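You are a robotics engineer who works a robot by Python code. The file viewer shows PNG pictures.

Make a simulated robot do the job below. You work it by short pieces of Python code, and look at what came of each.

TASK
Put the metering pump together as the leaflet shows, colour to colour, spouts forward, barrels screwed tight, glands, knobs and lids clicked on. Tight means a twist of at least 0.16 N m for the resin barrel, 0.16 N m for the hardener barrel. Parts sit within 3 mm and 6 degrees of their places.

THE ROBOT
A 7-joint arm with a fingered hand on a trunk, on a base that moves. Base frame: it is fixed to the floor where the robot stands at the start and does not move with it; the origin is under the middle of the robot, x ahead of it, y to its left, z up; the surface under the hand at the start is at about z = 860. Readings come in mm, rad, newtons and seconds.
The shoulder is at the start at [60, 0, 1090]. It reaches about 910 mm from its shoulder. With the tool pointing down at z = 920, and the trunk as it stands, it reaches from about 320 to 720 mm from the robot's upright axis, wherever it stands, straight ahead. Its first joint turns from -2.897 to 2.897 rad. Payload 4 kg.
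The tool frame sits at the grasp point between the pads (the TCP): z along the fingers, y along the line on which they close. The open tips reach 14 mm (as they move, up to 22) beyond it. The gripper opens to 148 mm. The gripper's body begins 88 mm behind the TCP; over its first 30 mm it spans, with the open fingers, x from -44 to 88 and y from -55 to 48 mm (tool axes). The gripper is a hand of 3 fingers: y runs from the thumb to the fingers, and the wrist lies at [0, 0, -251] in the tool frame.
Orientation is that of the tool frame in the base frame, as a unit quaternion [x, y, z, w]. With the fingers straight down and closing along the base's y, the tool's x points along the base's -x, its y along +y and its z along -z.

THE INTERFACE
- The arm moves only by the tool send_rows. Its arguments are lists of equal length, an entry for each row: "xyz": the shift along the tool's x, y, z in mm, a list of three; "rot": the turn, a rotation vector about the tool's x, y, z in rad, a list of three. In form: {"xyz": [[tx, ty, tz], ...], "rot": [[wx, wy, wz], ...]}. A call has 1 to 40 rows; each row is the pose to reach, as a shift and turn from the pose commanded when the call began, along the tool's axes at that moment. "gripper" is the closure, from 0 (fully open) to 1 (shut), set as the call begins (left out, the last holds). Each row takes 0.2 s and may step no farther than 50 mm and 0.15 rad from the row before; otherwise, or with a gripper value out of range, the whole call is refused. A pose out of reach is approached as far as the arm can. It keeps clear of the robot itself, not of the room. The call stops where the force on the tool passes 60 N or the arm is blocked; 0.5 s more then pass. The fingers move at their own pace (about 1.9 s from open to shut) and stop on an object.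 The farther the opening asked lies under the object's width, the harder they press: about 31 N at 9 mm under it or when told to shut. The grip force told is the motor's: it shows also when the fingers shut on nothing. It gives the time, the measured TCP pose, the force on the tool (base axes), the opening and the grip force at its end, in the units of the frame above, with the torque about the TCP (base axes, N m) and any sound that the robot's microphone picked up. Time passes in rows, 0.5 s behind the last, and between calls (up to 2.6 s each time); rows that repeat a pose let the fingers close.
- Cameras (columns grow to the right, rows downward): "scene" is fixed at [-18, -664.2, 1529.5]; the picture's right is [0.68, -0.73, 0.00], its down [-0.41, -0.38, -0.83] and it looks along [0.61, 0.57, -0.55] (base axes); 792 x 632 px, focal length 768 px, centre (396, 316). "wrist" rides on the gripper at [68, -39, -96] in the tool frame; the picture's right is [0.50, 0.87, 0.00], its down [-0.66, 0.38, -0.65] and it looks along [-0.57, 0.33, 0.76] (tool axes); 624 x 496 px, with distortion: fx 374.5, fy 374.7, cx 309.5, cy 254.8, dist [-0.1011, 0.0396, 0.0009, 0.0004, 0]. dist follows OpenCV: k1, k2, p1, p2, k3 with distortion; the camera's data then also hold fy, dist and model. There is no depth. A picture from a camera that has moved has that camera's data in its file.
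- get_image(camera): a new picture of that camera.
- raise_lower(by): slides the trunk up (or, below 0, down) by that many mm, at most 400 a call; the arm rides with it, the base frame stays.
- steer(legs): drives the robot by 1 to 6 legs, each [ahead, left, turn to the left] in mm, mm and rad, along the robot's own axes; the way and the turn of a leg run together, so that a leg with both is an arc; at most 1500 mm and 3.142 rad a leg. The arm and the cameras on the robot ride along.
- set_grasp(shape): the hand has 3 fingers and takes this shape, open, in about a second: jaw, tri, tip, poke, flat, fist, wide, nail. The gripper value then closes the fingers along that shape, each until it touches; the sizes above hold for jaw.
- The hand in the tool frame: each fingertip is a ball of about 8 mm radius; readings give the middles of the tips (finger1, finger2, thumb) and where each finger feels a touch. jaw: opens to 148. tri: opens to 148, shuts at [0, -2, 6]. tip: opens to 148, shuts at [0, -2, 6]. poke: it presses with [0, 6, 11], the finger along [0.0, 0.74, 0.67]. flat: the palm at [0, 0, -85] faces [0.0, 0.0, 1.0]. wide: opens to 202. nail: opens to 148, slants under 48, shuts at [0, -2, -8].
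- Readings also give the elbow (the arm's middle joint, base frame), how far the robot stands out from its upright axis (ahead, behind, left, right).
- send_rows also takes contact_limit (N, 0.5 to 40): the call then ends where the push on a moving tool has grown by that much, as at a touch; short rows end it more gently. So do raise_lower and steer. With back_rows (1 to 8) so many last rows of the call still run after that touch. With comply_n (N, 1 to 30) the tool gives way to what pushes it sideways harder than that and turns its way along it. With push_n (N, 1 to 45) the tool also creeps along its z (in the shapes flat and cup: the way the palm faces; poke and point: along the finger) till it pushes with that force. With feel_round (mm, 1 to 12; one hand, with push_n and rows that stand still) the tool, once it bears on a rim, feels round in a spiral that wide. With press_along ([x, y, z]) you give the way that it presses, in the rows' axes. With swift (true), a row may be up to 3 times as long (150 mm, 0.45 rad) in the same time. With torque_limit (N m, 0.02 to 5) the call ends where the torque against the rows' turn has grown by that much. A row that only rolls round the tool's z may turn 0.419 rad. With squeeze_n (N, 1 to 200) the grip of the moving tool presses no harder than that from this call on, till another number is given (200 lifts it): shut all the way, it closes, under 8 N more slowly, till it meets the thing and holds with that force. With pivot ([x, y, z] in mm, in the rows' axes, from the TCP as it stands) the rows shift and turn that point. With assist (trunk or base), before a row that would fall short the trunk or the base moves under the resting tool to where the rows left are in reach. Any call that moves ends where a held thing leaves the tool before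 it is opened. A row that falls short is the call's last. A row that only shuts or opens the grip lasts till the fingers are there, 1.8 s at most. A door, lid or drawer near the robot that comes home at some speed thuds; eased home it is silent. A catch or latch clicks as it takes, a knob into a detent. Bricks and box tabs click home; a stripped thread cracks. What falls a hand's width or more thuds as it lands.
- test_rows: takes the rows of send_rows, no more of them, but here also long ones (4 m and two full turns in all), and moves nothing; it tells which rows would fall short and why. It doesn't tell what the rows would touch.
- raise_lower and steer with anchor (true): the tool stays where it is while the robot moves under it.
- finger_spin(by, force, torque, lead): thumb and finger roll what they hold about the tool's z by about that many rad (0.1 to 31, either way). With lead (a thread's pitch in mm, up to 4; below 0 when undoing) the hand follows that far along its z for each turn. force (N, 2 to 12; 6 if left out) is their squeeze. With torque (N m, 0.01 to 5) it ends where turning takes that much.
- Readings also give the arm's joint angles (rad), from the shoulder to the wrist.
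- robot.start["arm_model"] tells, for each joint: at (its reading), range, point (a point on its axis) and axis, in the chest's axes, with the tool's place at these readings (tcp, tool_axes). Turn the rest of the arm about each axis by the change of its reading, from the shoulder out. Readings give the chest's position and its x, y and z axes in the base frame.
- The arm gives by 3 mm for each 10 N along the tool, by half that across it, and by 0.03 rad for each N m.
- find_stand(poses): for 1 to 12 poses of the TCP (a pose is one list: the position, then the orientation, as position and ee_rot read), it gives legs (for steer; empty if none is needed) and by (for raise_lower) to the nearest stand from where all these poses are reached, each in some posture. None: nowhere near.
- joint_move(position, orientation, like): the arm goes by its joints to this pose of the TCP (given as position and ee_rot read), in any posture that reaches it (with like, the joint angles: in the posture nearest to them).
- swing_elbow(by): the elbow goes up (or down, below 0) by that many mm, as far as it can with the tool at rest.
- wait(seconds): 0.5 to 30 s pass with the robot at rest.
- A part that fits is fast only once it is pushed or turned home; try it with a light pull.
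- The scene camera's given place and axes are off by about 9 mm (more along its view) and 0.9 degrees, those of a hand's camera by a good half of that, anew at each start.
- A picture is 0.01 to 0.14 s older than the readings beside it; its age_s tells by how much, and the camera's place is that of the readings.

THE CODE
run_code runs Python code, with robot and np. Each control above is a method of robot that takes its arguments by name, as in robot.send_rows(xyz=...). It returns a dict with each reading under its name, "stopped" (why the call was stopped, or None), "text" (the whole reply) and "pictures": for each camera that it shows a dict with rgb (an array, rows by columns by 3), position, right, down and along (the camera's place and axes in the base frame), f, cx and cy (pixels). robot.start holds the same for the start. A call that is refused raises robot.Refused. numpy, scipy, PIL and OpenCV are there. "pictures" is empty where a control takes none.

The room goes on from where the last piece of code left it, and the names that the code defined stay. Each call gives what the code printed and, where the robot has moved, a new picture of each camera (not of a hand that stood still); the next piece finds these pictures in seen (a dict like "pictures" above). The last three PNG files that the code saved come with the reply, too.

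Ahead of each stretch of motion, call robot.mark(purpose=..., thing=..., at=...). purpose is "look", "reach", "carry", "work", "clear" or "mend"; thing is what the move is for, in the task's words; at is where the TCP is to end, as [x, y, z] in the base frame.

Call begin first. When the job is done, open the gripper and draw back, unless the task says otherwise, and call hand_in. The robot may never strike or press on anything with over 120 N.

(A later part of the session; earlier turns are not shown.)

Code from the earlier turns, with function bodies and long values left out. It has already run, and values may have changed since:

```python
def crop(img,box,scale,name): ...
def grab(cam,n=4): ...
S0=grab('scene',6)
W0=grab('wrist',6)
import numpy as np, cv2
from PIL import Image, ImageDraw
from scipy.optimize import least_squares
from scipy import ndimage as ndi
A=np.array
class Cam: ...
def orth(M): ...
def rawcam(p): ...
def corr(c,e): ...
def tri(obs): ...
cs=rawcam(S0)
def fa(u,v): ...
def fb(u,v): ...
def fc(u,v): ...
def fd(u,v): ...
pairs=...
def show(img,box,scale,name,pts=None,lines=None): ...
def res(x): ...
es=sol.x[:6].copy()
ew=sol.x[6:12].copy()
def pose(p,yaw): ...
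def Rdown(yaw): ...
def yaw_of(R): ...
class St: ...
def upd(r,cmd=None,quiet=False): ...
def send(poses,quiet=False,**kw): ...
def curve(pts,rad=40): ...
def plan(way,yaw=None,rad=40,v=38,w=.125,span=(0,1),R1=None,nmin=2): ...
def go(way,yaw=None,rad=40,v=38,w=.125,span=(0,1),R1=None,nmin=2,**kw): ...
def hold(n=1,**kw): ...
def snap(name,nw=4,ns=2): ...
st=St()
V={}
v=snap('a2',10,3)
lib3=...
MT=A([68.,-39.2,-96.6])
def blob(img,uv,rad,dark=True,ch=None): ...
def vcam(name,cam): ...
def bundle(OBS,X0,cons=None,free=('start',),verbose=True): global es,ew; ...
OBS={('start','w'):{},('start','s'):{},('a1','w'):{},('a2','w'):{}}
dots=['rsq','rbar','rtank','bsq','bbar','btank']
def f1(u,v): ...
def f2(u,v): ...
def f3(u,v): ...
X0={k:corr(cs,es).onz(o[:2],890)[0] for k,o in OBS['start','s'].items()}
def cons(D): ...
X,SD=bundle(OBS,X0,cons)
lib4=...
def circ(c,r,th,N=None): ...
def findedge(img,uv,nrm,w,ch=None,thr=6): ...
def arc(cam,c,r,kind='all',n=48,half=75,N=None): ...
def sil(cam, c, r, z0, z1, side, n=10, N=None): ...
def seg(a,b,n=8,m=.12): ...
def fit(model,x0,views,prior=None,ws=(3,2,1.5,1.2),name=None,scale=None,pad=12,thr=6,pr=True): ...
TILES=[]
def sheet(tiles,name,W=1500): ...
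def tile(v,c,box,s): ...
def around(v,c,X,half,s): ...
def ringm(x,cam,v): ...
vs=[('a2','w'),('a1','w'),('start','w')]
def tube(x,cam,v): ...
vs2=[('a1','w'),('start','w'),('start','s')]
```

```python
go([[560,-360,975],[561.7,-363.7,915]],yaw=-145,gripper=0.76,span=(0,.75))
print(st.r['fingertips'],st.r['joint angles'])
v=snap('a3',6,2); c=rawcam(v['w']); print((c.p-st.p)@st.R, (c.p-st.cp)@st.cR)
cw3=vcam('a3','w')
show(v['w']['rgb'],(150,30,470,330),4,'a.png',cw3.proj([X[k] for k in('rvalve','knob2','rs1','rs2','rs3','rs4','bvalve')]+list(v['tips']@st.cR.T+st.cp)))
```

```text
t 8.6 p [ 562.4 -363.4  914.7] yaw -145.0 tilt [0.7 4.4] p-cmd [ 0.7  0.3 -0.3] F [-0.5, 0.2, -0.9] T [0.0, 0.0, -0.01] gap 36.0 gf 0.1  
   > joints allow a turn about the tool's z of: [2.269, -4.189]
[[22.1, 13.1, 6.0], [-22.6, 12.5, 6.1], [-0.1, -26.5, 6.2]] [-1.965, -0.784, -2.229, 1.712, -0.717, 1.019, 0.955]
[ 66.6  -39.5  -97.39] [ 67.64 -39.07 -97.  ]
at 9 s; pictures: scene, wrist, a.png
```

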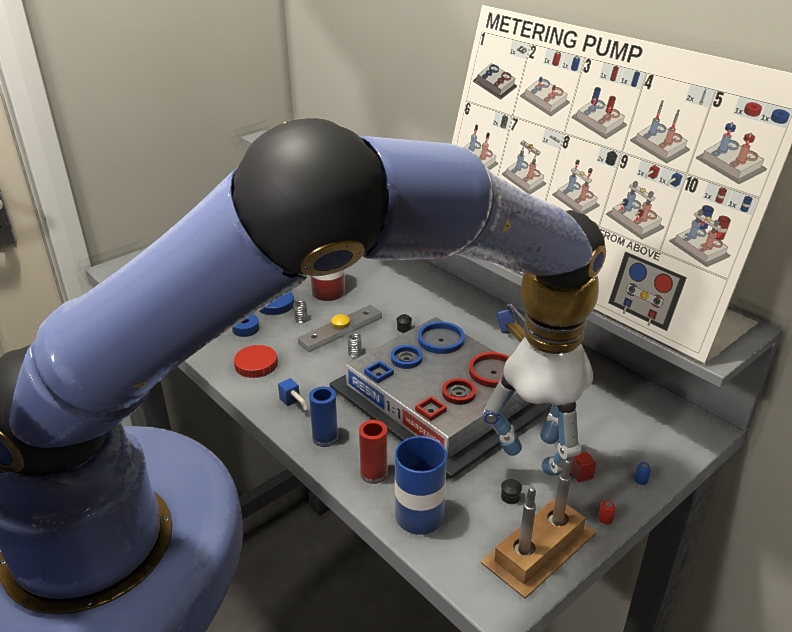

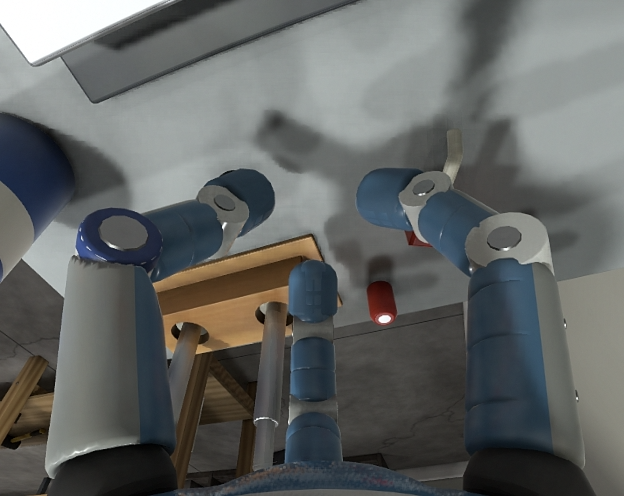

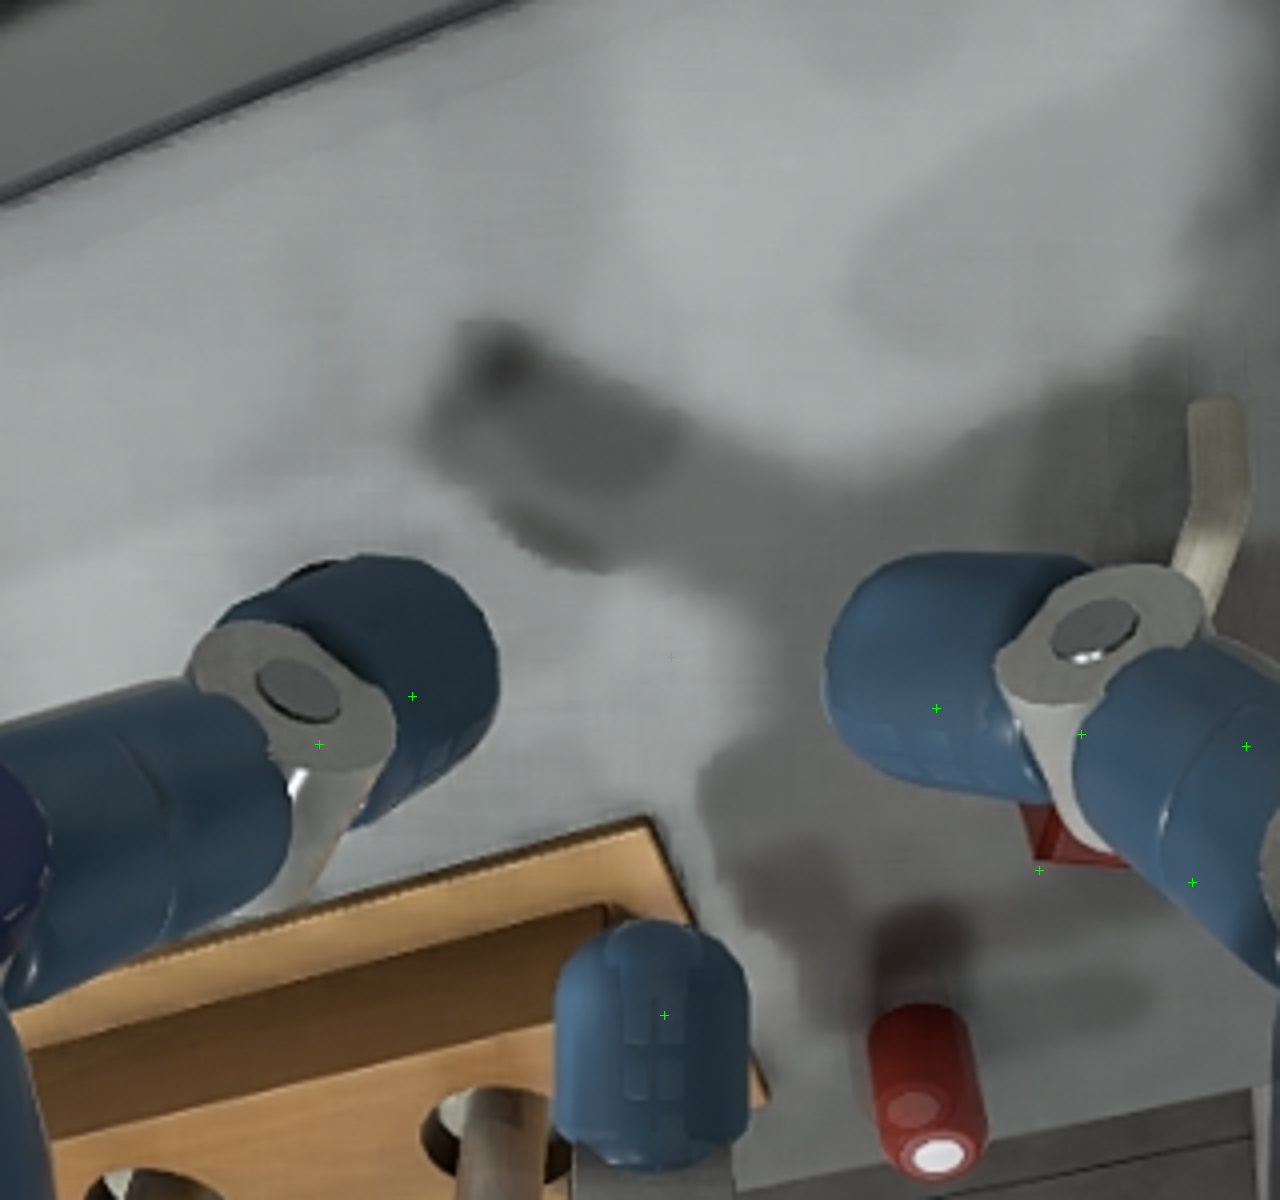

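```python
print(st.r['text'])
v=snap('a3',8,4)
def f4(u,v): return (150+u/4,30+v/4)
print(cw3.onz(f4(938,1156),881.4))
sheet([tile('a2','s',(470,420,680,610),3.5),tile('a3','s',(470,420,680,610),3.5)],'a.png')
crop(v['s']['rgb'],(585,490,630,535),16,'b.png')
```

```text
time_s: 8.6
position: [562.4, -363.4, 914.7]
ee_rot: [0.954, 0.301, -0.002, -0.001]
ft_force: [-0.5, 0.2, -0.9]
torque: [0.0, 0.0, -0.01]
finger_gap: 36.0
finger_force: 0.1
shape: jaw
fingertips: [[22.1, 13.1, 6.0], [-22.6, 12.5, 6.1], [-0.1, -26.5, 6.2]]
joint angles: [-1.965, -0.784, -2.229, 1.712, -0.717, 1.019, 0.955]
elbow: [276.9, -335.0, 1313.8]
joints allow a turn about the tool's z of: [2.269, -4.189]
trunk travel left (down, up): [-525.0, 65.0]
robot x, y, heading: [91.3, -115.6, -0.002]
stands out: [539.0, 352.0, 320.0, 321.0]
chest position: [89.4, -116.2, 1090.6]
chest axes: [[1.0, -0.0001, -0.0002], [0.0001, 1.0, 0.0001], [0.0002, -0.0001, 1.0]]
[[ 563.08 -455.36  881.4 ]]
at 9 s; pictures: a.png, b.png
```

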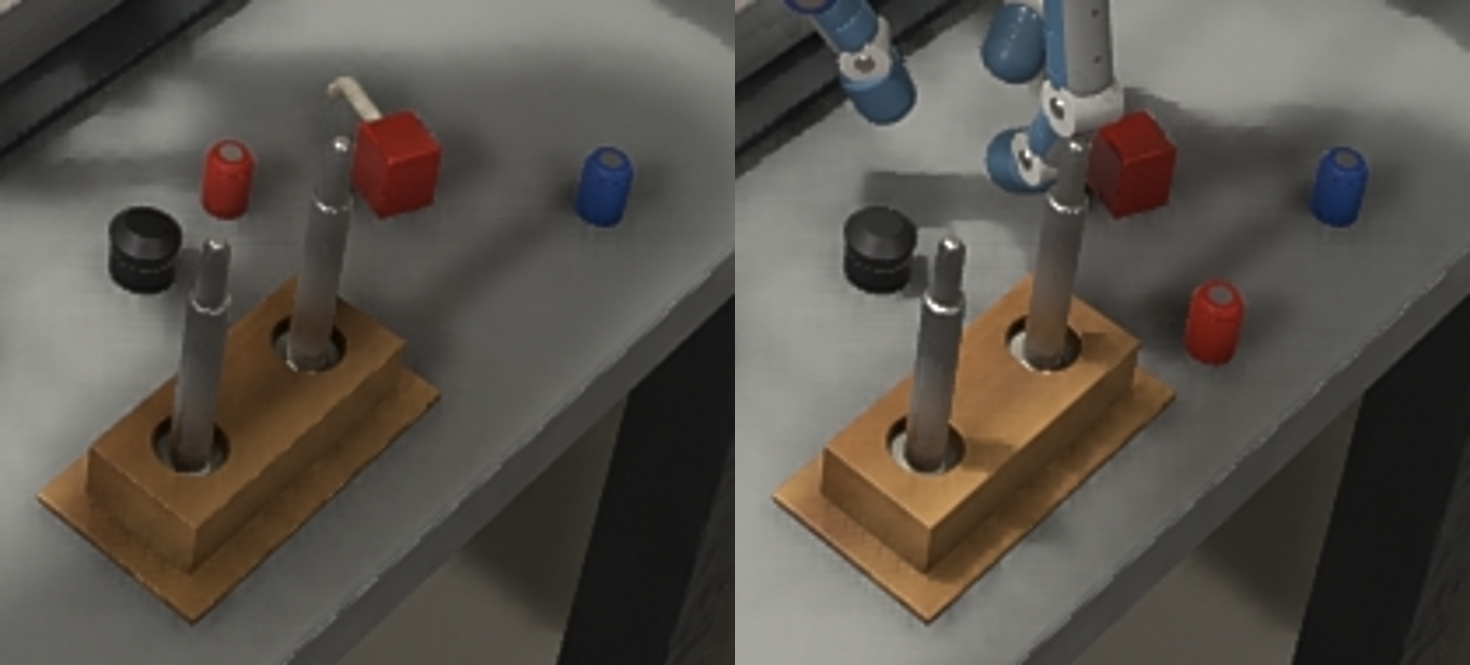

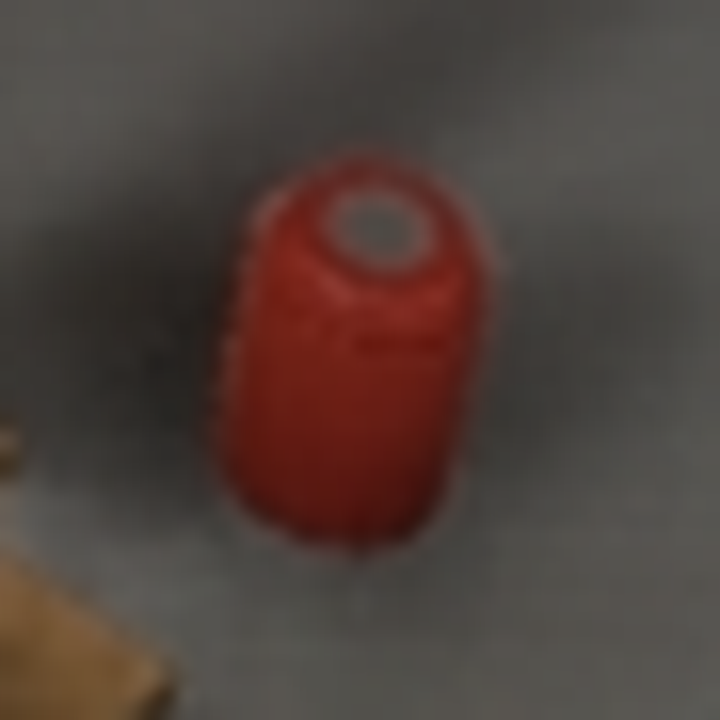

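```python
T=[]
for n in('start','a1','a2','a3'):
    v=V[n]; tp=v['tips']@v['cR'].T+v['cp']
    for i in range(3):
        if n=='start' and i==1: continue
        c=vcam(n,'s'); u=c.proj(tp[i])[0]; b=(u-20).round().astype(int); t=tile(n,'s',(*b,*(b+40)),8); d=ImageDraw.Draw(t)
        r=8*c.fx/np.linalg.norm(tp[i]-c.p)*8; x,y=(u-b)*8; d.ellipse([x-r,y-r,x+r,y+r],outline=(0,255,0)); T.append(t)
sheet(T,'a.png',1300)
T=[]
for n in('a1','a2','a3'):
    v=V[n]; tp=v['tips']@v['cR'].T+v['cp']
    for i in range(3):
        c=vcam(n,'w'); u=c.proj(tp[i])[0]; b=(u-55).round().astype(int); t=tile(n,'w',(*b,*(b+110)),4); d=ImageDraw.Draw(t)
        dd=tp[i]-c.p; P=c.proj(circ(tp[i],8,np.linspace(0,6.3,40),dd)); d.line([tuple(q) for q in (P-b)*4],fill=(0,255,0)); T.append(t)
sheet(T,'b.png',1400)
```

```text
at 9 s; pictures: a.png, b.png
```

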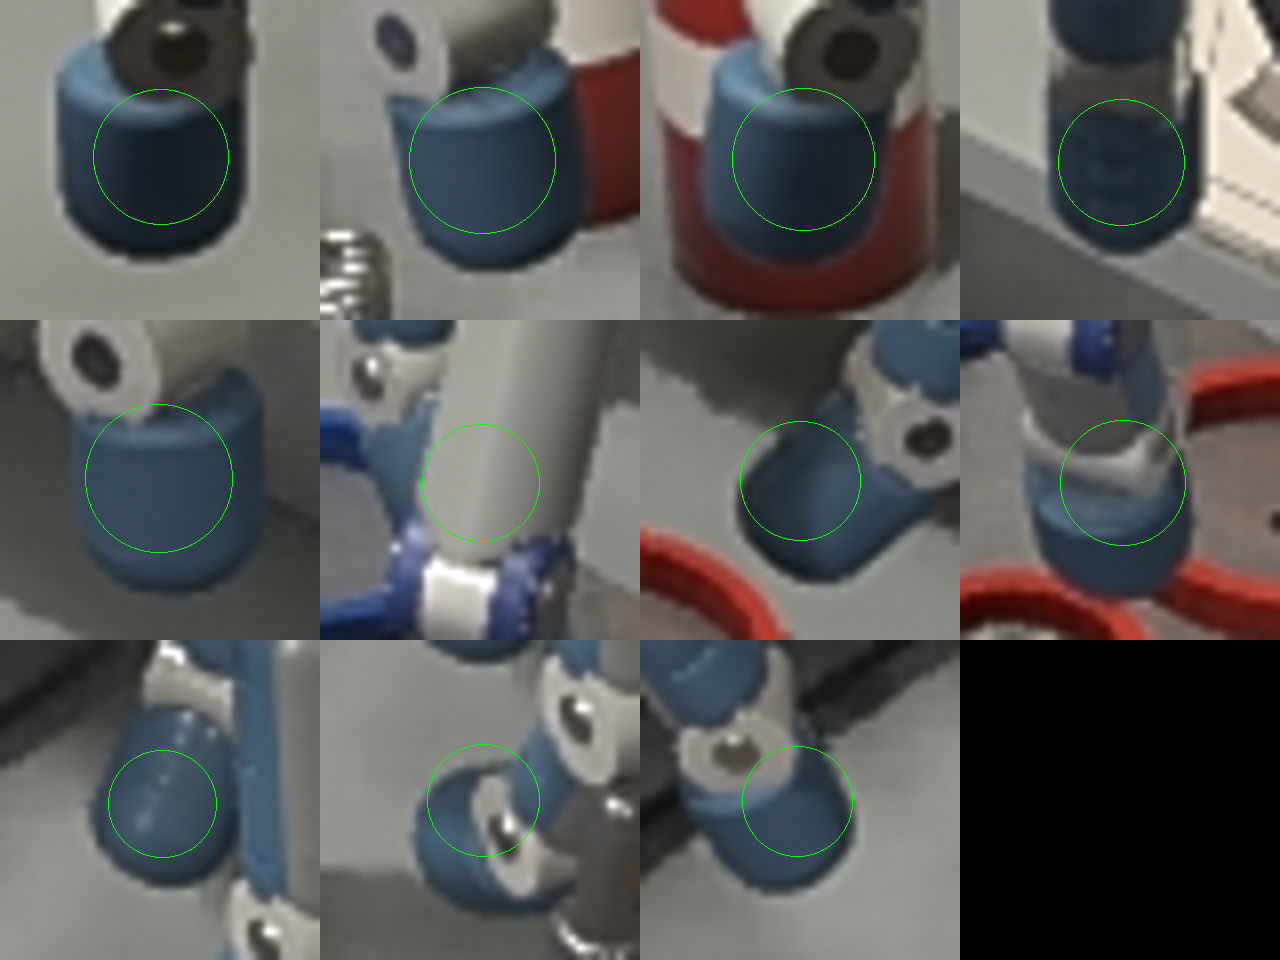

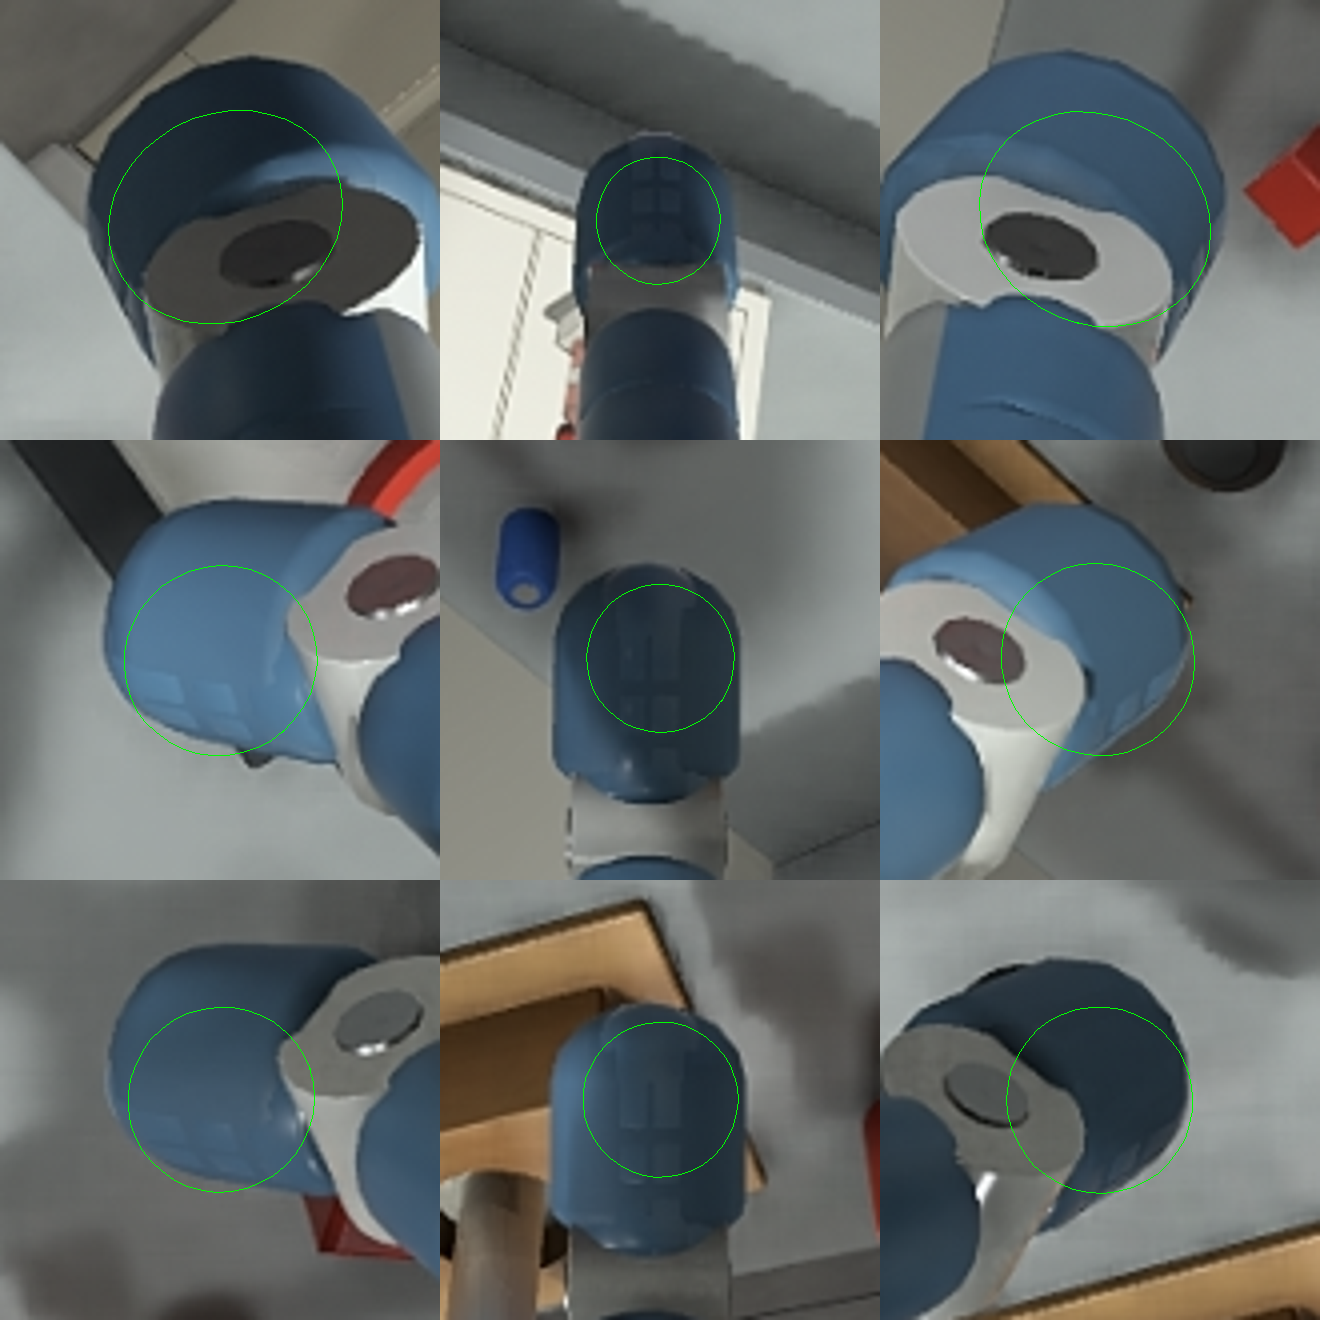

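```python
def f5(u,v): return (585+u/16,490+v/16)
OBS['a3','w']={'rvalve2':(*f4(938,1156),.25),'rs1':(*f4(1036,860),.5),'cFR':(32.5,66,.8)}
OBS['a3','s']={'rvalve2':(*f5(380,229),.2)}
X['rvalve2']=A([563,-455,881.4])
cons0=cons
def cons(D): return cons0(D)+[(D['rvalve2'][2]-D['rvalve'][2])/.1]
X,SD=bundle(OBS,X,cons)
for k in('rvalve2','bvalve','rbar','bbar','plate1','knob2'): print(k,X[k],SD[k])
def hub(n,uv,az,off):
    v=V[n]; c=vcam(n,'w'); o=(c.p-v['cp'])@v['cR']; d=c.ray(uv)[0]@v['cR']
    e=A([np.cos(np.radians(az)),np.sin(np.radians(az)),0]); nn=A([-e[1],e[0],0]); nn*=np.sign(nn@o)
    t=(off-o@nn)/(d@nn); q=o+t*d; return A([q@e,q[2]]).round(1)
print('a3',hub('a3',(504,237),30,11),hub('a3',(424,187),30,9),hub('a3',(120,231),270,12),hub('a3',(225,203),270,9))
print('a2',hub('a2',(539,234),30,11),hub('a2',(458,177),30,9))
print('a1',hub('a1',(580,233),30,11),hub('a1',(560,143),30,9))
c1=vcam('a3','s'); zt=X['plate1'][2]-6
print('stand plate',c1.onz([fd(755,678),fd(330,1066),fd(66,852)],zt+2))
print(tri([(c1,fd(692,587)),(vcam('a3','w'),f4(606,1010))]))
print('plunger tip',tri([(c1,fd(581,243)),(vcam('a1','w'),(97,49))]),tri([(c1,fd(581,243)),(vcam('a2','w'),(79,202))]))
```

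```text
start w rms 0.34 []
start s rms 0.36 [('rbar', [-0.1, 1.2])]
a1 w rms 0.24 []
a2 w rms 0.13 []
a3 w rms 0.26 []
a3 s rms 0.12 []
es [ 7.67 15.07  2.83 -6.78  9.47 12.7 ] ew [-3.32 -2.15 -7.96 -5.19  4.43 -5.45] sd [0.85 3.87 4.5  2.61 2.81 2.8 ] cost 31.712539271793958
a1 [-0.09 -0.01 -0.    0.1  -0.11 -0.57]
a2 [ 0.03 -0.14 -0.01  0.23  0.16 -0.03]
a3 [ 0.02  0.07  0.   -0.08 -0.05  0.14]
start [ 0.03  0.06 -0.   -0.32  0.04  0.31]
rvalve2 [ 563.11 -456.51  880.14] [0.7  0.72 5.96]
bvalve [ 641.49 -457.64  880.14] [0.97 0.93 5.97]
rbar [ 578.93 -236.86  903.91] [0.67 0.58 6.01]
bbar [ 588.25 -141.95  903.83] [0.95 0.8  6.01]
plate1 [ 492.32 -294.13  864.61] [0.87 0.7  6.2 ]
knob2 [ 519.92 -359.58  876.57] [0.55 0.53 6.  ]
a3 [ 51.8 -38.9] [40.5 -6.1] [ 56.  -41.7] [ 36.6 -12.7]
a2 [ 58.7 -41.1] [50.7 -7.4]
a1 [ 65.7 -45.5] [ 77.8 -12.6]
stand plate [[ 535.34 -459.6   860.61]
 [ 417.52 -448.57  860.61]
 [ 422.91 -390.54  860.61]]
(array([ 531.6 , -435.24,  864.88]), [11.7442867740363, 11.744286774036215])
plunger tip (array([ 507.31, -425.99,  966.21]), [0.4721260424436733, 0.4721260424436581]) (array([ 469.71, -426.5 ,  981.11]), [20.574059528873672, 20.574059528873452])
at 9 s; pictures: none, as the robot has not moved
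```

```python
robot.mark(purpose='reach',thing='red valve',at=[563,-456.5,880])
go([[598,-400,916],[588,-456.5,914],[563.1,-456.5,902]],yaw=-175,gripper=0.79,rad=30,v=28)
v=snap('a4',6,2)
def tcp_cam(n,raw=True):
    c=rawcam(V[n]['w']); R=c.R@RM.T; return c.p-R@MT,R
RM=orth(np.mean([V[n]['cR'].T@rawcam(V[n]['w']).R for n in('a2','a3','a4')],0)); print(np.round(RM,4).tolist())
c=rawcam(v['w']); print((c.p-st.p)@st.R, (c.p-st.cp)@st.cR)
cw3=vcam('a4','w')
show(v['w']['rgb'],(190,110,430,330),5,'a.png',cw3.proj([X[k] for k in('rvalve2',)]+list(v['tips']@st.cR.T+st.cp)))
```

```text
t 10.8 p [ 561.8 -458.   902.5] yaw -175.1 tilt [-4.2  3.8] p-cmd [-1.3 -1.5  0.5] F [0.8, 0.1, 0.3] T [-0.02, 0.02, 0.03] gap 31.5 gf 0.1  
   > joints allow a turn about the tool's z of: [1.745, -4.538]
[[0.4999, -0.6534, -0.5685], [0.8661, 0.3786, 0.3265], [0.0019, -0.6556, 0.7551]]
[ 68.55 -40.35 -97.94] [ 67.58 -39.26 -98.  ]
at 11 s; pictures: scene, wrist, a.png
```

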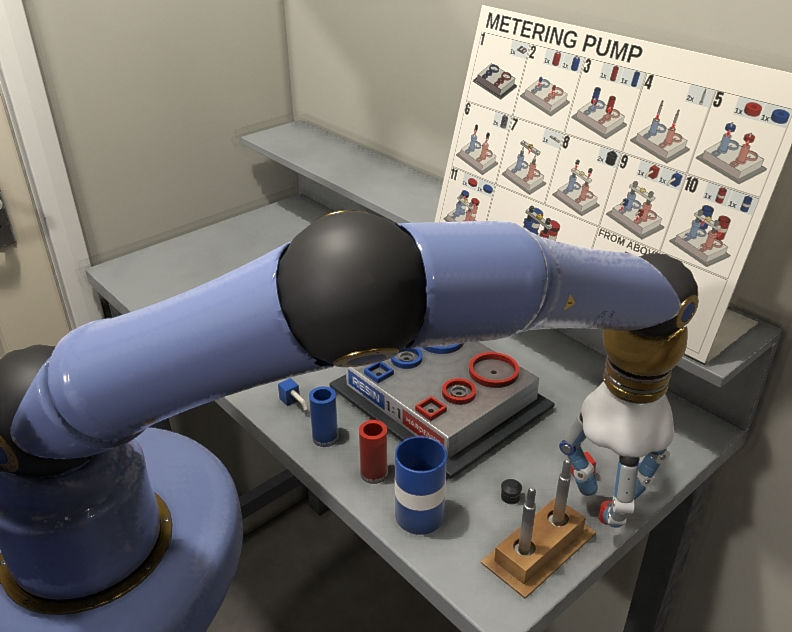

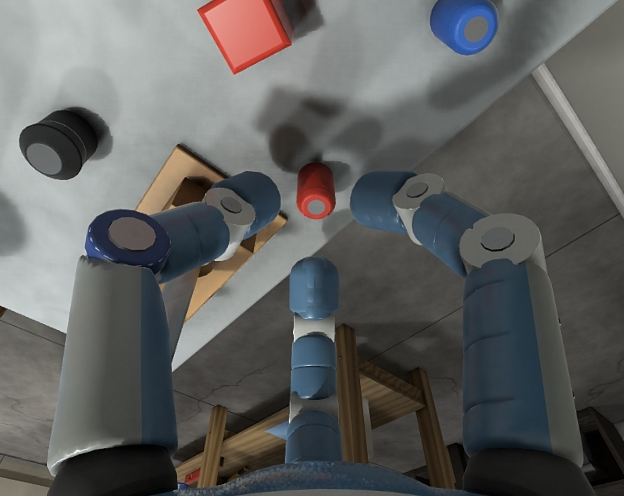

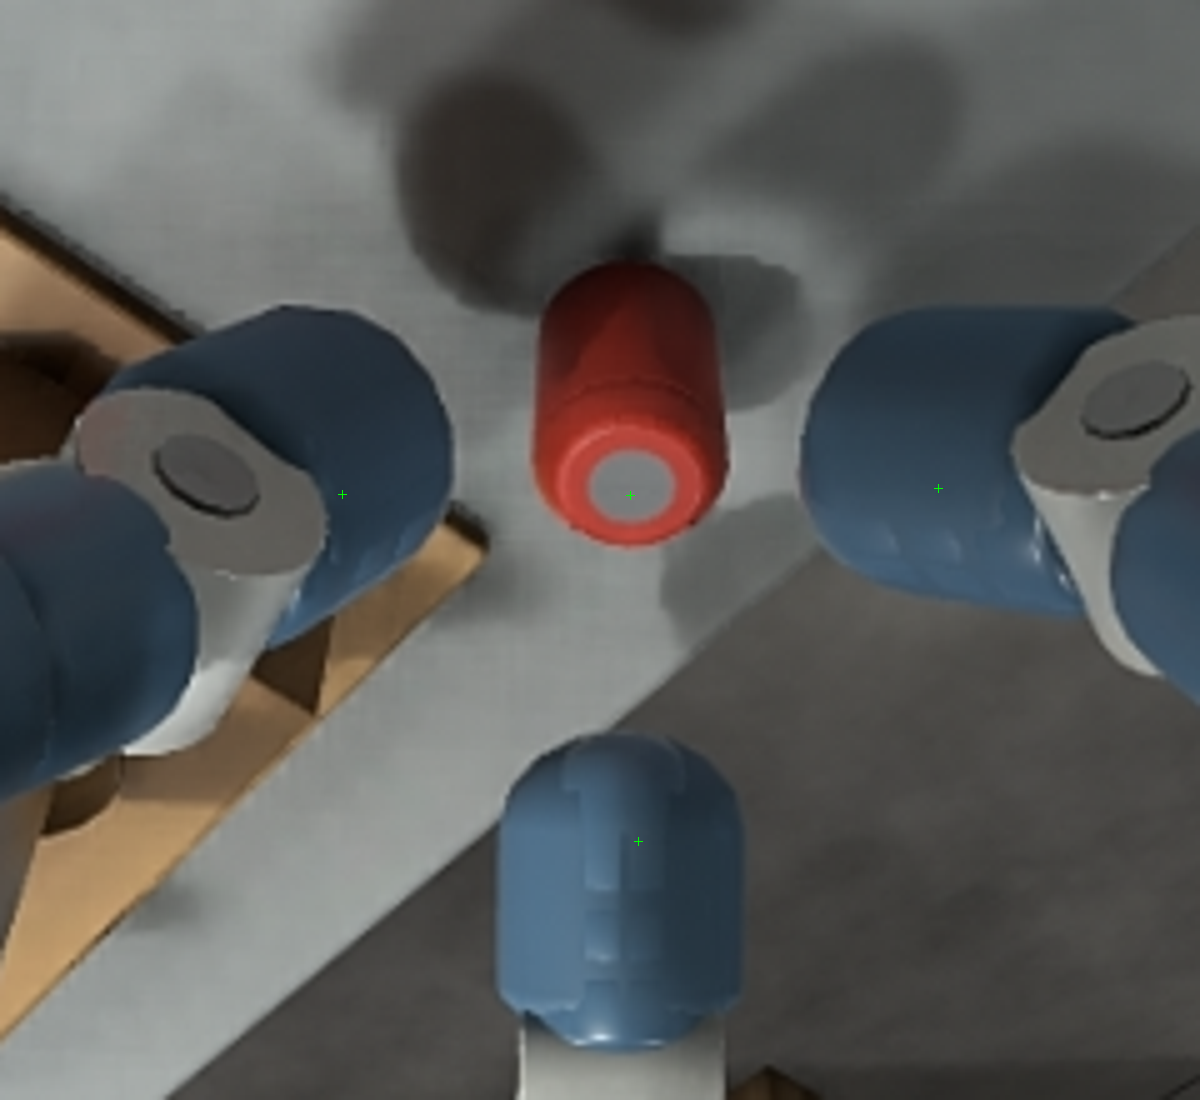

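```python
W=V['a4']['w']['rgb']
def disc(n,c,P,r,ws=(4,2,1.5),name=None):
    """image position of the middle of a level disc"""
    x=fit(lambda x,cam,v:[arc(cam,[x[0],x[1],P[2]],x[2])],[P[0],P[1],r],[(n,c)],ws=ws,name=name,thr=3,pr=False)
    print(n,c,'disc',x); return vcam(n,c).proj([x[0],x[1],P[2]])[0]
c=vcam('a4','w')
OBS['a4','w']={'rvalve2':(*disc('a4','w',c.onz((316.6,207.2),880.1)[0],3.3,name='+'),.2),
 'bvalve':(*disc('a4','w',c.onz((476,30),880.1)[0],3.3,name='+'),.2),
 'knob2':(*disc('a4','w',c.onz((44,159),876.6)[0],6,name='+'),.3)}
OBS['a2','w']['knob2']=(*disc('a2','w',X['knob2'],6,name='+'),.25)
X,SD=bundle(OBS,X,cons)
for k in('rvalve2','bvalve','rbar','bbar','plate1','knob2','rs1','rs2','rs3','rs4'): print(k,X[k],SD[k])
def valve(x,cam,v):
    c=[x[0],x[1],x[2]]
    return [arc(cam,c,x[3],'near'),sil(cam,c,x[3],x[2]+2,x[2]+15,1),sil(cam,c,x[3],x[2]+2,x[2]+15,-1)]
x=fit(valve,[*X['rvalve2'][:2],X['rvalve2'][2]-22,7.3],[('a4','w'),('a3','w')],prior=[.1,.1,3,1],name='+')
TILES.append(tile('a4','w',(0,90,120,200),4))
sheet(TILES,'a.png')
```

```text
a4 w disc [ 563.78 -456.1     3.49]
a4 w disc [ 643.62 -457.13    3.49]
a4 w disc [ 520.07 -358.14    6.58]
a2 w disc [ 520.06 -360.15    6.58]
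start w rms 0.34 []
start s rms 0.35 [('rbar', [-0.2, 1.2])]
a1 w rms 0.29 []
a2 w rms 0.24 []
a3 w rms 0.36 []
a3 s rms 0.12 []
a4 w rms 0.05 []
es [ 7.46 14.52  1.55 -6.53  9.39 10.56] ew [-2.73 -2.11 -8.29 -6.79  4.39 -7.88] sd [0.85 3.84 4.47 2.47 2.82 2.4 ] cost 38.96237484838916
a1 [-0.2   0.03 -0.02 -0.05 -0.42 -0.64]
a2 [ 0.24 -0.1  -0.06  0.11  0.73  0.07]
a3 [ 0.08 -0.05 -0.14  0.03  0.03  0.16]
a4 [-0.07  0.15  0.52 -0.19 -0.   -0.1 ]
start [-0.04 -0.03 -0.04  0.04 -0.13  0.32]
rvalve2 [ 563.92 -456.55  880.7 ] [0.61 0.6  5.91]
bvalve [ 643.43 -457.4   880.64] [0.84 0.75 5.92]
rbar [ 579.4  -236.41  904.4 ] [0.66 0.56 5.96]
bbar [ 588.6  -141.42  904.32] [0.94 0.79 5.96]
plate1 [ 492.99 -293.87  864.82] [0.87 0.69 6.16]
knob2 [ 520.56 -359.26  877.82] [0.46 0.42 5.91]
rs1 [ 591.15 -405.72  883.43] [0.65 0.65 5.93]
rs2 [ 600.53 -388.81  883.45] [0.73 0.69 5.93]
rs3 [ 617.15 -397.89  883.36] [0.77 0.71 5.93]
rs4 [ 607.75 -415.31  883.46] [0.73 0.7  5.93]
<string>:31: RuntimeWarning: invalid value encountered in sqrt
fit [ 563.99 -456.45  857.8     7.85] sd [0.04 0.05 0.09 0.03] med 0.07 in 1.00 n 86
at 11 s; pictures: a.png
```

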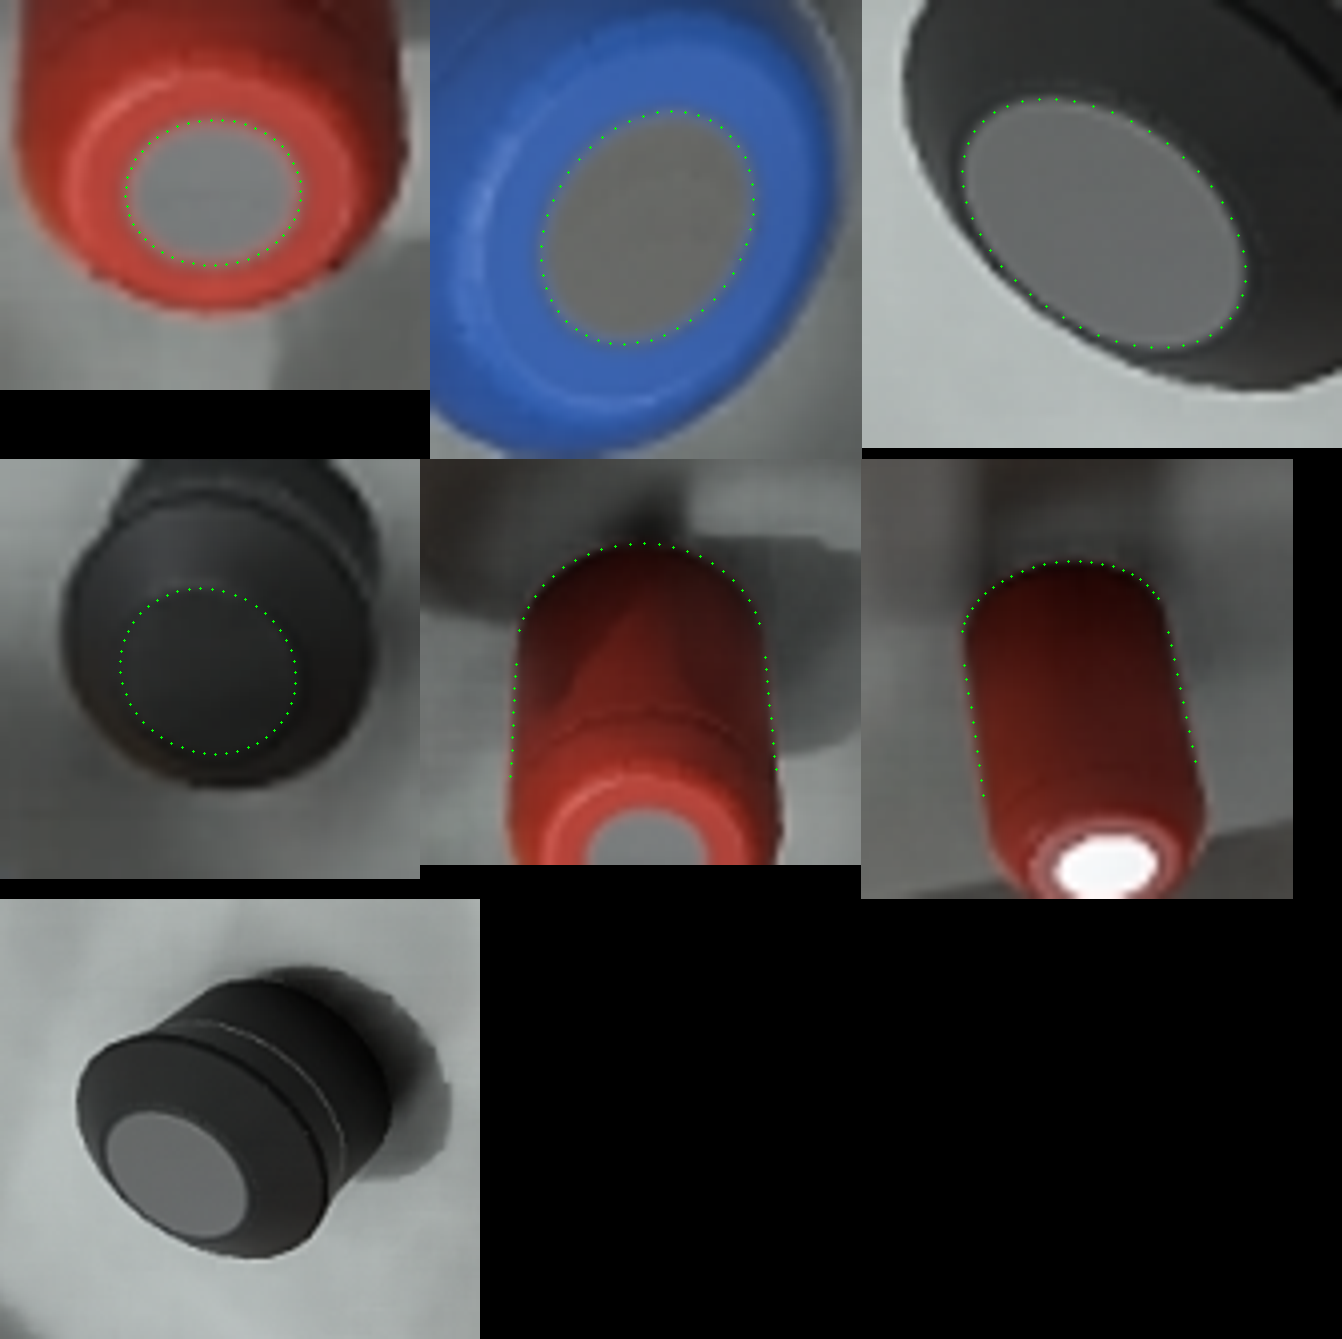

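```python
def line(p1,step,R=None,first=None):
    p0=st.cp; p1=A(p1,float); n=max(1,int(np.ceil(np.linalg.norm(p1-p0)/step)))
    return [(p0+(p1-p0)*(i+1)/n,st.cR if R is None else R) for i in range(n)]
def zrows(xy,zs,R=None): return [(A([xy[0],xy[1],z],float),st.cR if R is None else R) for z in zs]
xy=[563.9,-456.5]
r=send(zrows(xy,[897,892,887,882,878]+list(np.arange(876,864,-1.2))),contact_limit=2.5)
print(r['text'])
v=snap('a5',6,2); c=rawcam(v['w']); print((c.p-st.p)@st.R)
```

```text
t 13.2 p [ 564.4 -457.1  874.8] yaw -175.1 tilt [-4.2  3.8] p-cmd [0. 0. 0.] F [0.1, -0.2, 0.4] T [0.01, -0.05, 0.02] gap 32.6 gf 0.2 STOP: stopped in row 10: the force on the tool changed by as much as was asked; the commanded pose now lies on the row's line, as far along as the tool got
   > touch: [[19.0, 11.6, 15.2], -, [0.9, -25.0, 15.6]]
   > joints allow a turn about the tool's z of: [1.745, -4.538]
   > stopped in row 10: the force on the tool changed by as much as was asked; the commanded pose now lies on the row's line, as far along as the tool got
time_s: 13.2
position: [564.4, -457.1, 874.8]
ee_rot: [0.999, 0.043, -0.002, 0.002]
ft_force: [0.1, -0.2, 0.4]
torque: [0.01, -0.05, 0.02]
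finger_gap: 32.6
finger_force: 0.2
shape: jaw
fingertips: [[19.8, 11.1, 5.9], [-19.7, 12.3, 6.0], [0.4, -23.8, 6.3]]
touch: [[19.0, 11.6, 15.2], -, [0.9, -25.0, 15.6]]
joint angles: [-1.901, -1.0, -2.225, 1.477, -0.852, 1.094, 1.339]
elbow: [273.3, -383.7, 1253.6]
joints allow a turn about the tool's z of: [1.745, -4.538]
trunk travel left (down, up): [-525.0, 65.0]
robot x, y, heading: [91.3, -115.6, -0.002]
stands out: [565.0, 352.0, 320.0, 390.0]
chest position: [89.3, -116.1, 1089.8]
chest axes: [[1.0, -0.0001, 0.0], [0.0001, 1.0, 0.0], [0.0, 0.0, 1.0]]
stopped in row 10: the force on the tool changed by as much as was asked; the commanded pose now lies on the row's line, as far along as the tool got
[ 66.38 -40.84 -98.23]
at 13 s; pictures: scene, wrist
```

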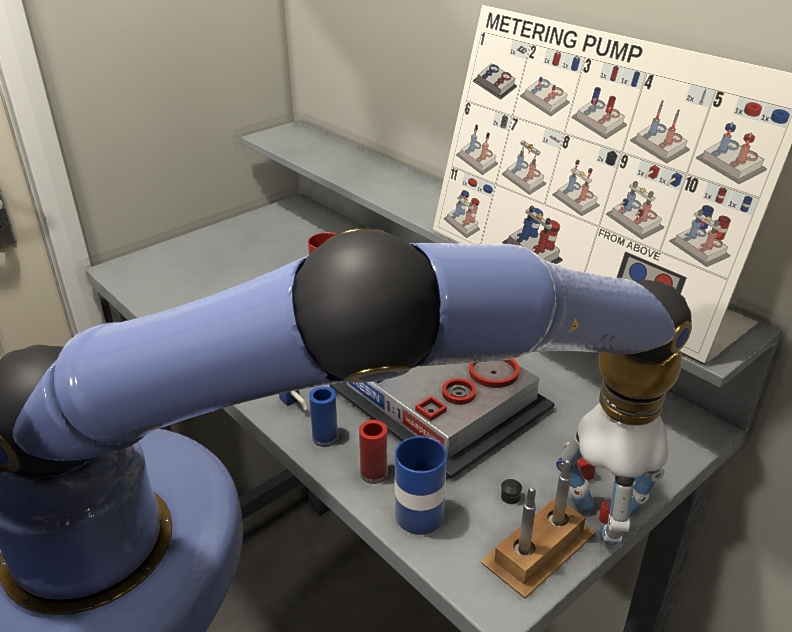

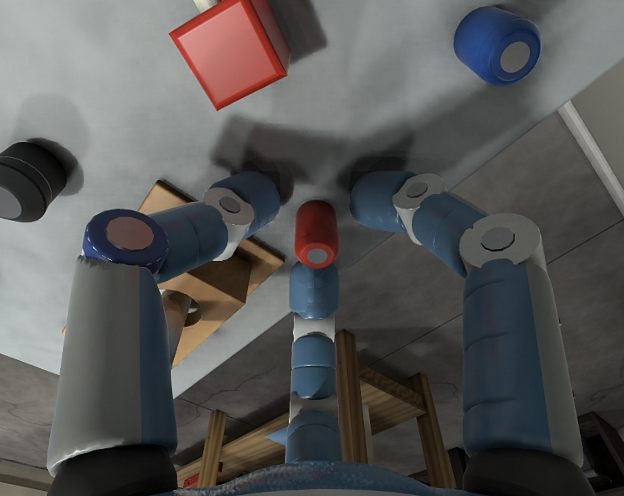

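```python
_send=send
def send(poses,quiet=False,**kw):
    p0,R0_=st.cp.copy(),st.cR.copy()
    r=_send(poses,quiet,**kw)
    if kw.get('test'): return r
    if r['stopped'] and 'as far along' in r['stopped'] and 'torque_limit' not in kw and 'back_rows' not in kw:
        P=[p0]+[A(p,float) for p,_ in poses]; Rs=[R0_]+[R for _,R in poses]; best=None
        for i in range(len(P)-1):
            d=P[i+1]-P[i]; t=np.clip((st.p-P[i])@d/(d@d+1e-9),0,1); q=P[i]+t*d; e=np.linalg.norm(q-st.p)
            if best is None or e<best[0]: best=(e,q,Rs[i+1])
        st.cp,st.cR=best[1],best[2]
    return r
st.cp=A([563.9,-456.5,874.8]); st.cR=Rdown(-175)
ZT=859.6
send(zrows(xy,[879,882.3]))
send(zrows(xy,[882.3]),gripper=1.0,squeeze_n=8)
print(st.r['fingertips'])
v=snap('g1',6,1)
crop(v['w']['rgb'],(230,130,400,300),6,'a.png')
```

```text
t 13.9 p [ 565.2 -456.7  882.7] yaw -175.1 tilt [-4.2  3.8] p-cmd [ 1.3 -0.2  0.4] F [0.4, 0.1, -0.6] T [0.04, -0.02, 0.03] gap 32.6 gf 0.1  
   > joints allow a turn about the tool's z of: [1.745, -4.538]
t 15.5 p [ 565.3 -456.9  882.5] yaw -175.1 tilt [-4.2  3.8] p-cmd [ 1.4 -0.4  0.2] F [0.3, 0.1, 0.5] T [-0.01, 0.0, -0.01] gap 13.9 gf 7.8  
   > mean force: [0.03, 0.25, 0.13]
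   > touch: [[6.6, 3.6, 4.7], [-7.1, 3.3, 5.4], [0.5, -8.4, 5.2]]
   > joints allow a turn about the tool's z of: [1.745, -4.538]
[[12.2, 5.9, 5.2], [-11.9, 6.6, 5.2], [-0.3, -14.6, 4.9]]
at 16 s; pictures: scene, wrist, a.png
```

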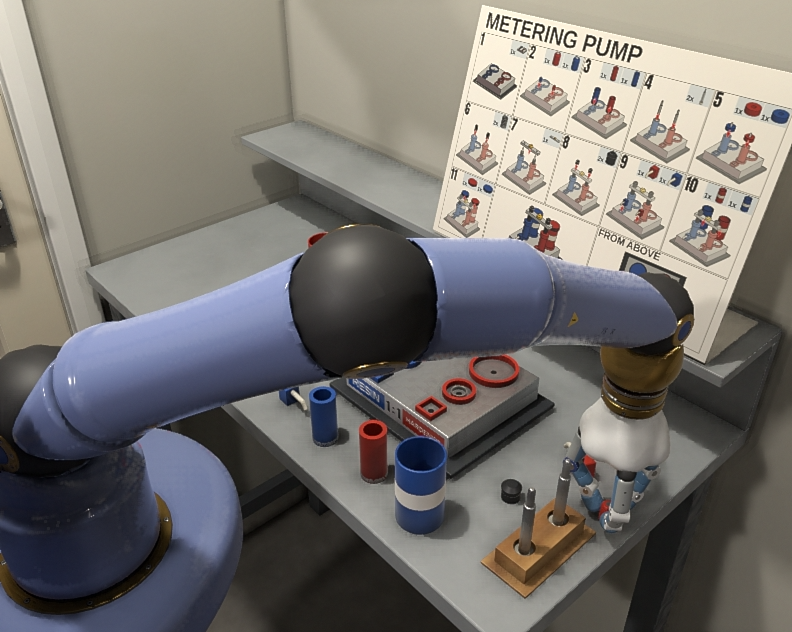

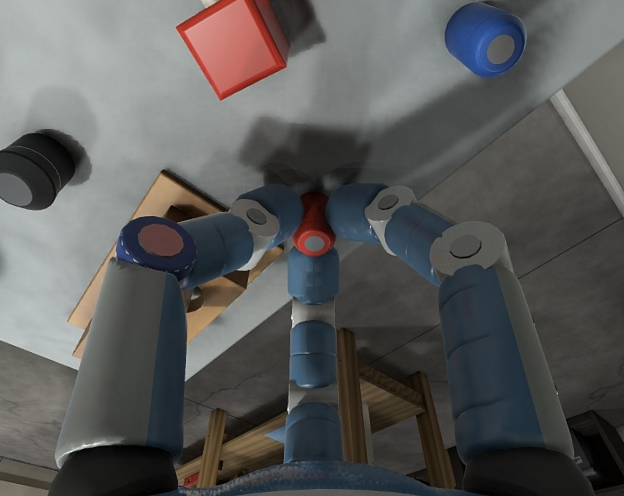

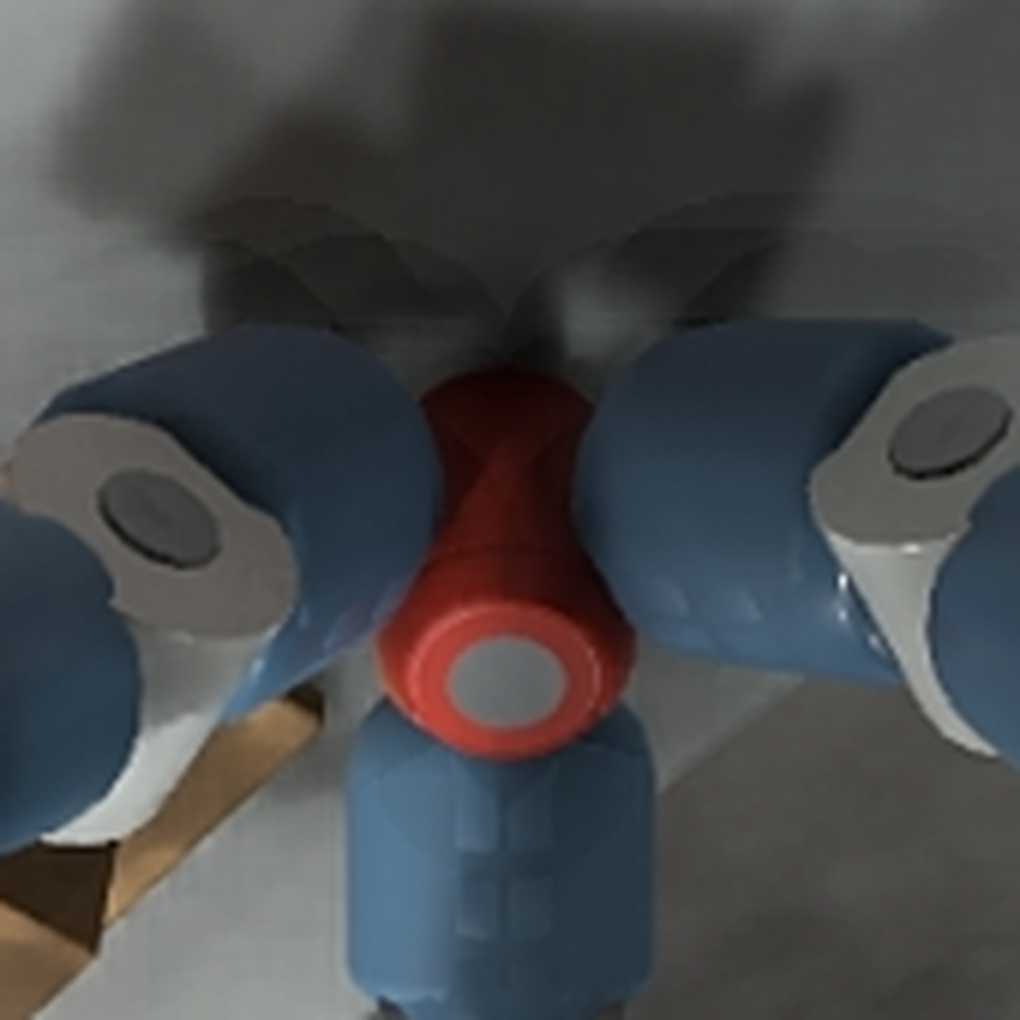

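```python
for n in('a5','g1'):
    OBS[n,'w']={'bvalve':(*disc(n,'w',X['bvalve'],3.49),.2)}
OBS['a5','w']['rvalve2']=(*disc('a5','w',X['rvalve2'],3.49),.2)
def cons(D): return cons0(D)+[(D['rvalve2'][2]-D['rvalve'][2])/.1,(D['rvalve2'][2]-882.6)/.2]
X,SD=bundle(OBS,X,cons,verbose=False)
for k in('rvalve2','bvalve','rbar','bbar','plate1'): print(k,X[k],SD[k])
def valve2(x,cam,v): return [arc(cam,[x[0],x[1],882.6],3.49),arc(cam,[x[2],x[3],859.7],7.85,'near',half=45)]
x=fit(valve2,[564,-456.5,564,-456.5],[('g1','w')],ws=(4,2,1.5),thr=3)
def incam(n,P): c=vcam(n,'w'); return (A(P)-c.p)@c.R
def fromcam(n,Q): c=vcam(n,'w'); return A(Q)@c.R.T+c.p
HT=incam('g1',[[x[0],x[1],882.6],[x[2],x[3],859.7]]); print(HT)
robot.mark(purpose='carry',thing='red valve',at=[579.4,-236.4,929])
go([[564,-456.5,925],[600,-425,968],[582,-260,968],[579.4,-236.4,944]],yaw=-96,rad=35,span=(.15,.9))
v=snap('p1',6,2)
print(fromcam('p1',HT), st.r['joint angles'],st.r['elbow'])
crop(v['w']['rgb'],(215,90,415,290),6,'a.png')
```

```text
a5 w disc [ 643.43 -456.93    3.53]
g1 w disc [ 643.78 -456.31    3.52]
a5 w disc [ 563.33 -455.93    3.51]
es [ 7.82 13.54  2.3  -6.21  8.89  9.63] ew [-2.48 -1.19 -9.18 -6.92  4.08 -9.16] sd [0.83 0.66 0.7  2.33 2.85 2.31] cost 44.287562799271484
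rvalve2 [ 564.1  -455.91  882.6 ] [0.56 0.61 0.2 ]
bvalve [ 643.44 -456.73  882.55] [0.72 0.76 0.29]
rbar [ 579.23 -236.3   906.33] [0.65 0.56 0.73]
bbar [ 588.34 -141.46  906.24] [0.93 0.79 0.74]
plate1 [ 493.06 -293.77  866.79] [0.85 0.69 1.66]
fit [ 562.96 -456.05  562.91 -456.01] sd [0.04 0.04 0.07 0.07] med 0.15 in 1.00 n 71
[[  1.77  -3.93 134.68]
 [  1.75 -19.05 151.88]]
t 19.5 p [ 579.8 -237.6  943.5] yaw -96.0 tilt [1.5 1.3] p-cmd [ 0.4 -1.2 -0.5] F [-0.3, -0.6, -0.1] T [0.02, 0.03, 0.02] gap 14.0 gf 7.6  
   > touch: [[6.2, 3.9, 4.7], [-6.8, 2.9, 4.9], [0.4, -8.3, 4.9]]
   > joints allow a turn about the tool's z of: [2.793, -3.665]
[[ 578.32 -236.53  942.  ]
 [ 578.16 -236.5   919.1 ]] [-1.984, -0.895, -1.843, 1.834, -0.937, 1.199, 0.564] [290.2, -347.0, 1293.4]
at 20 s; pictures: scene, wrist, a.png
```

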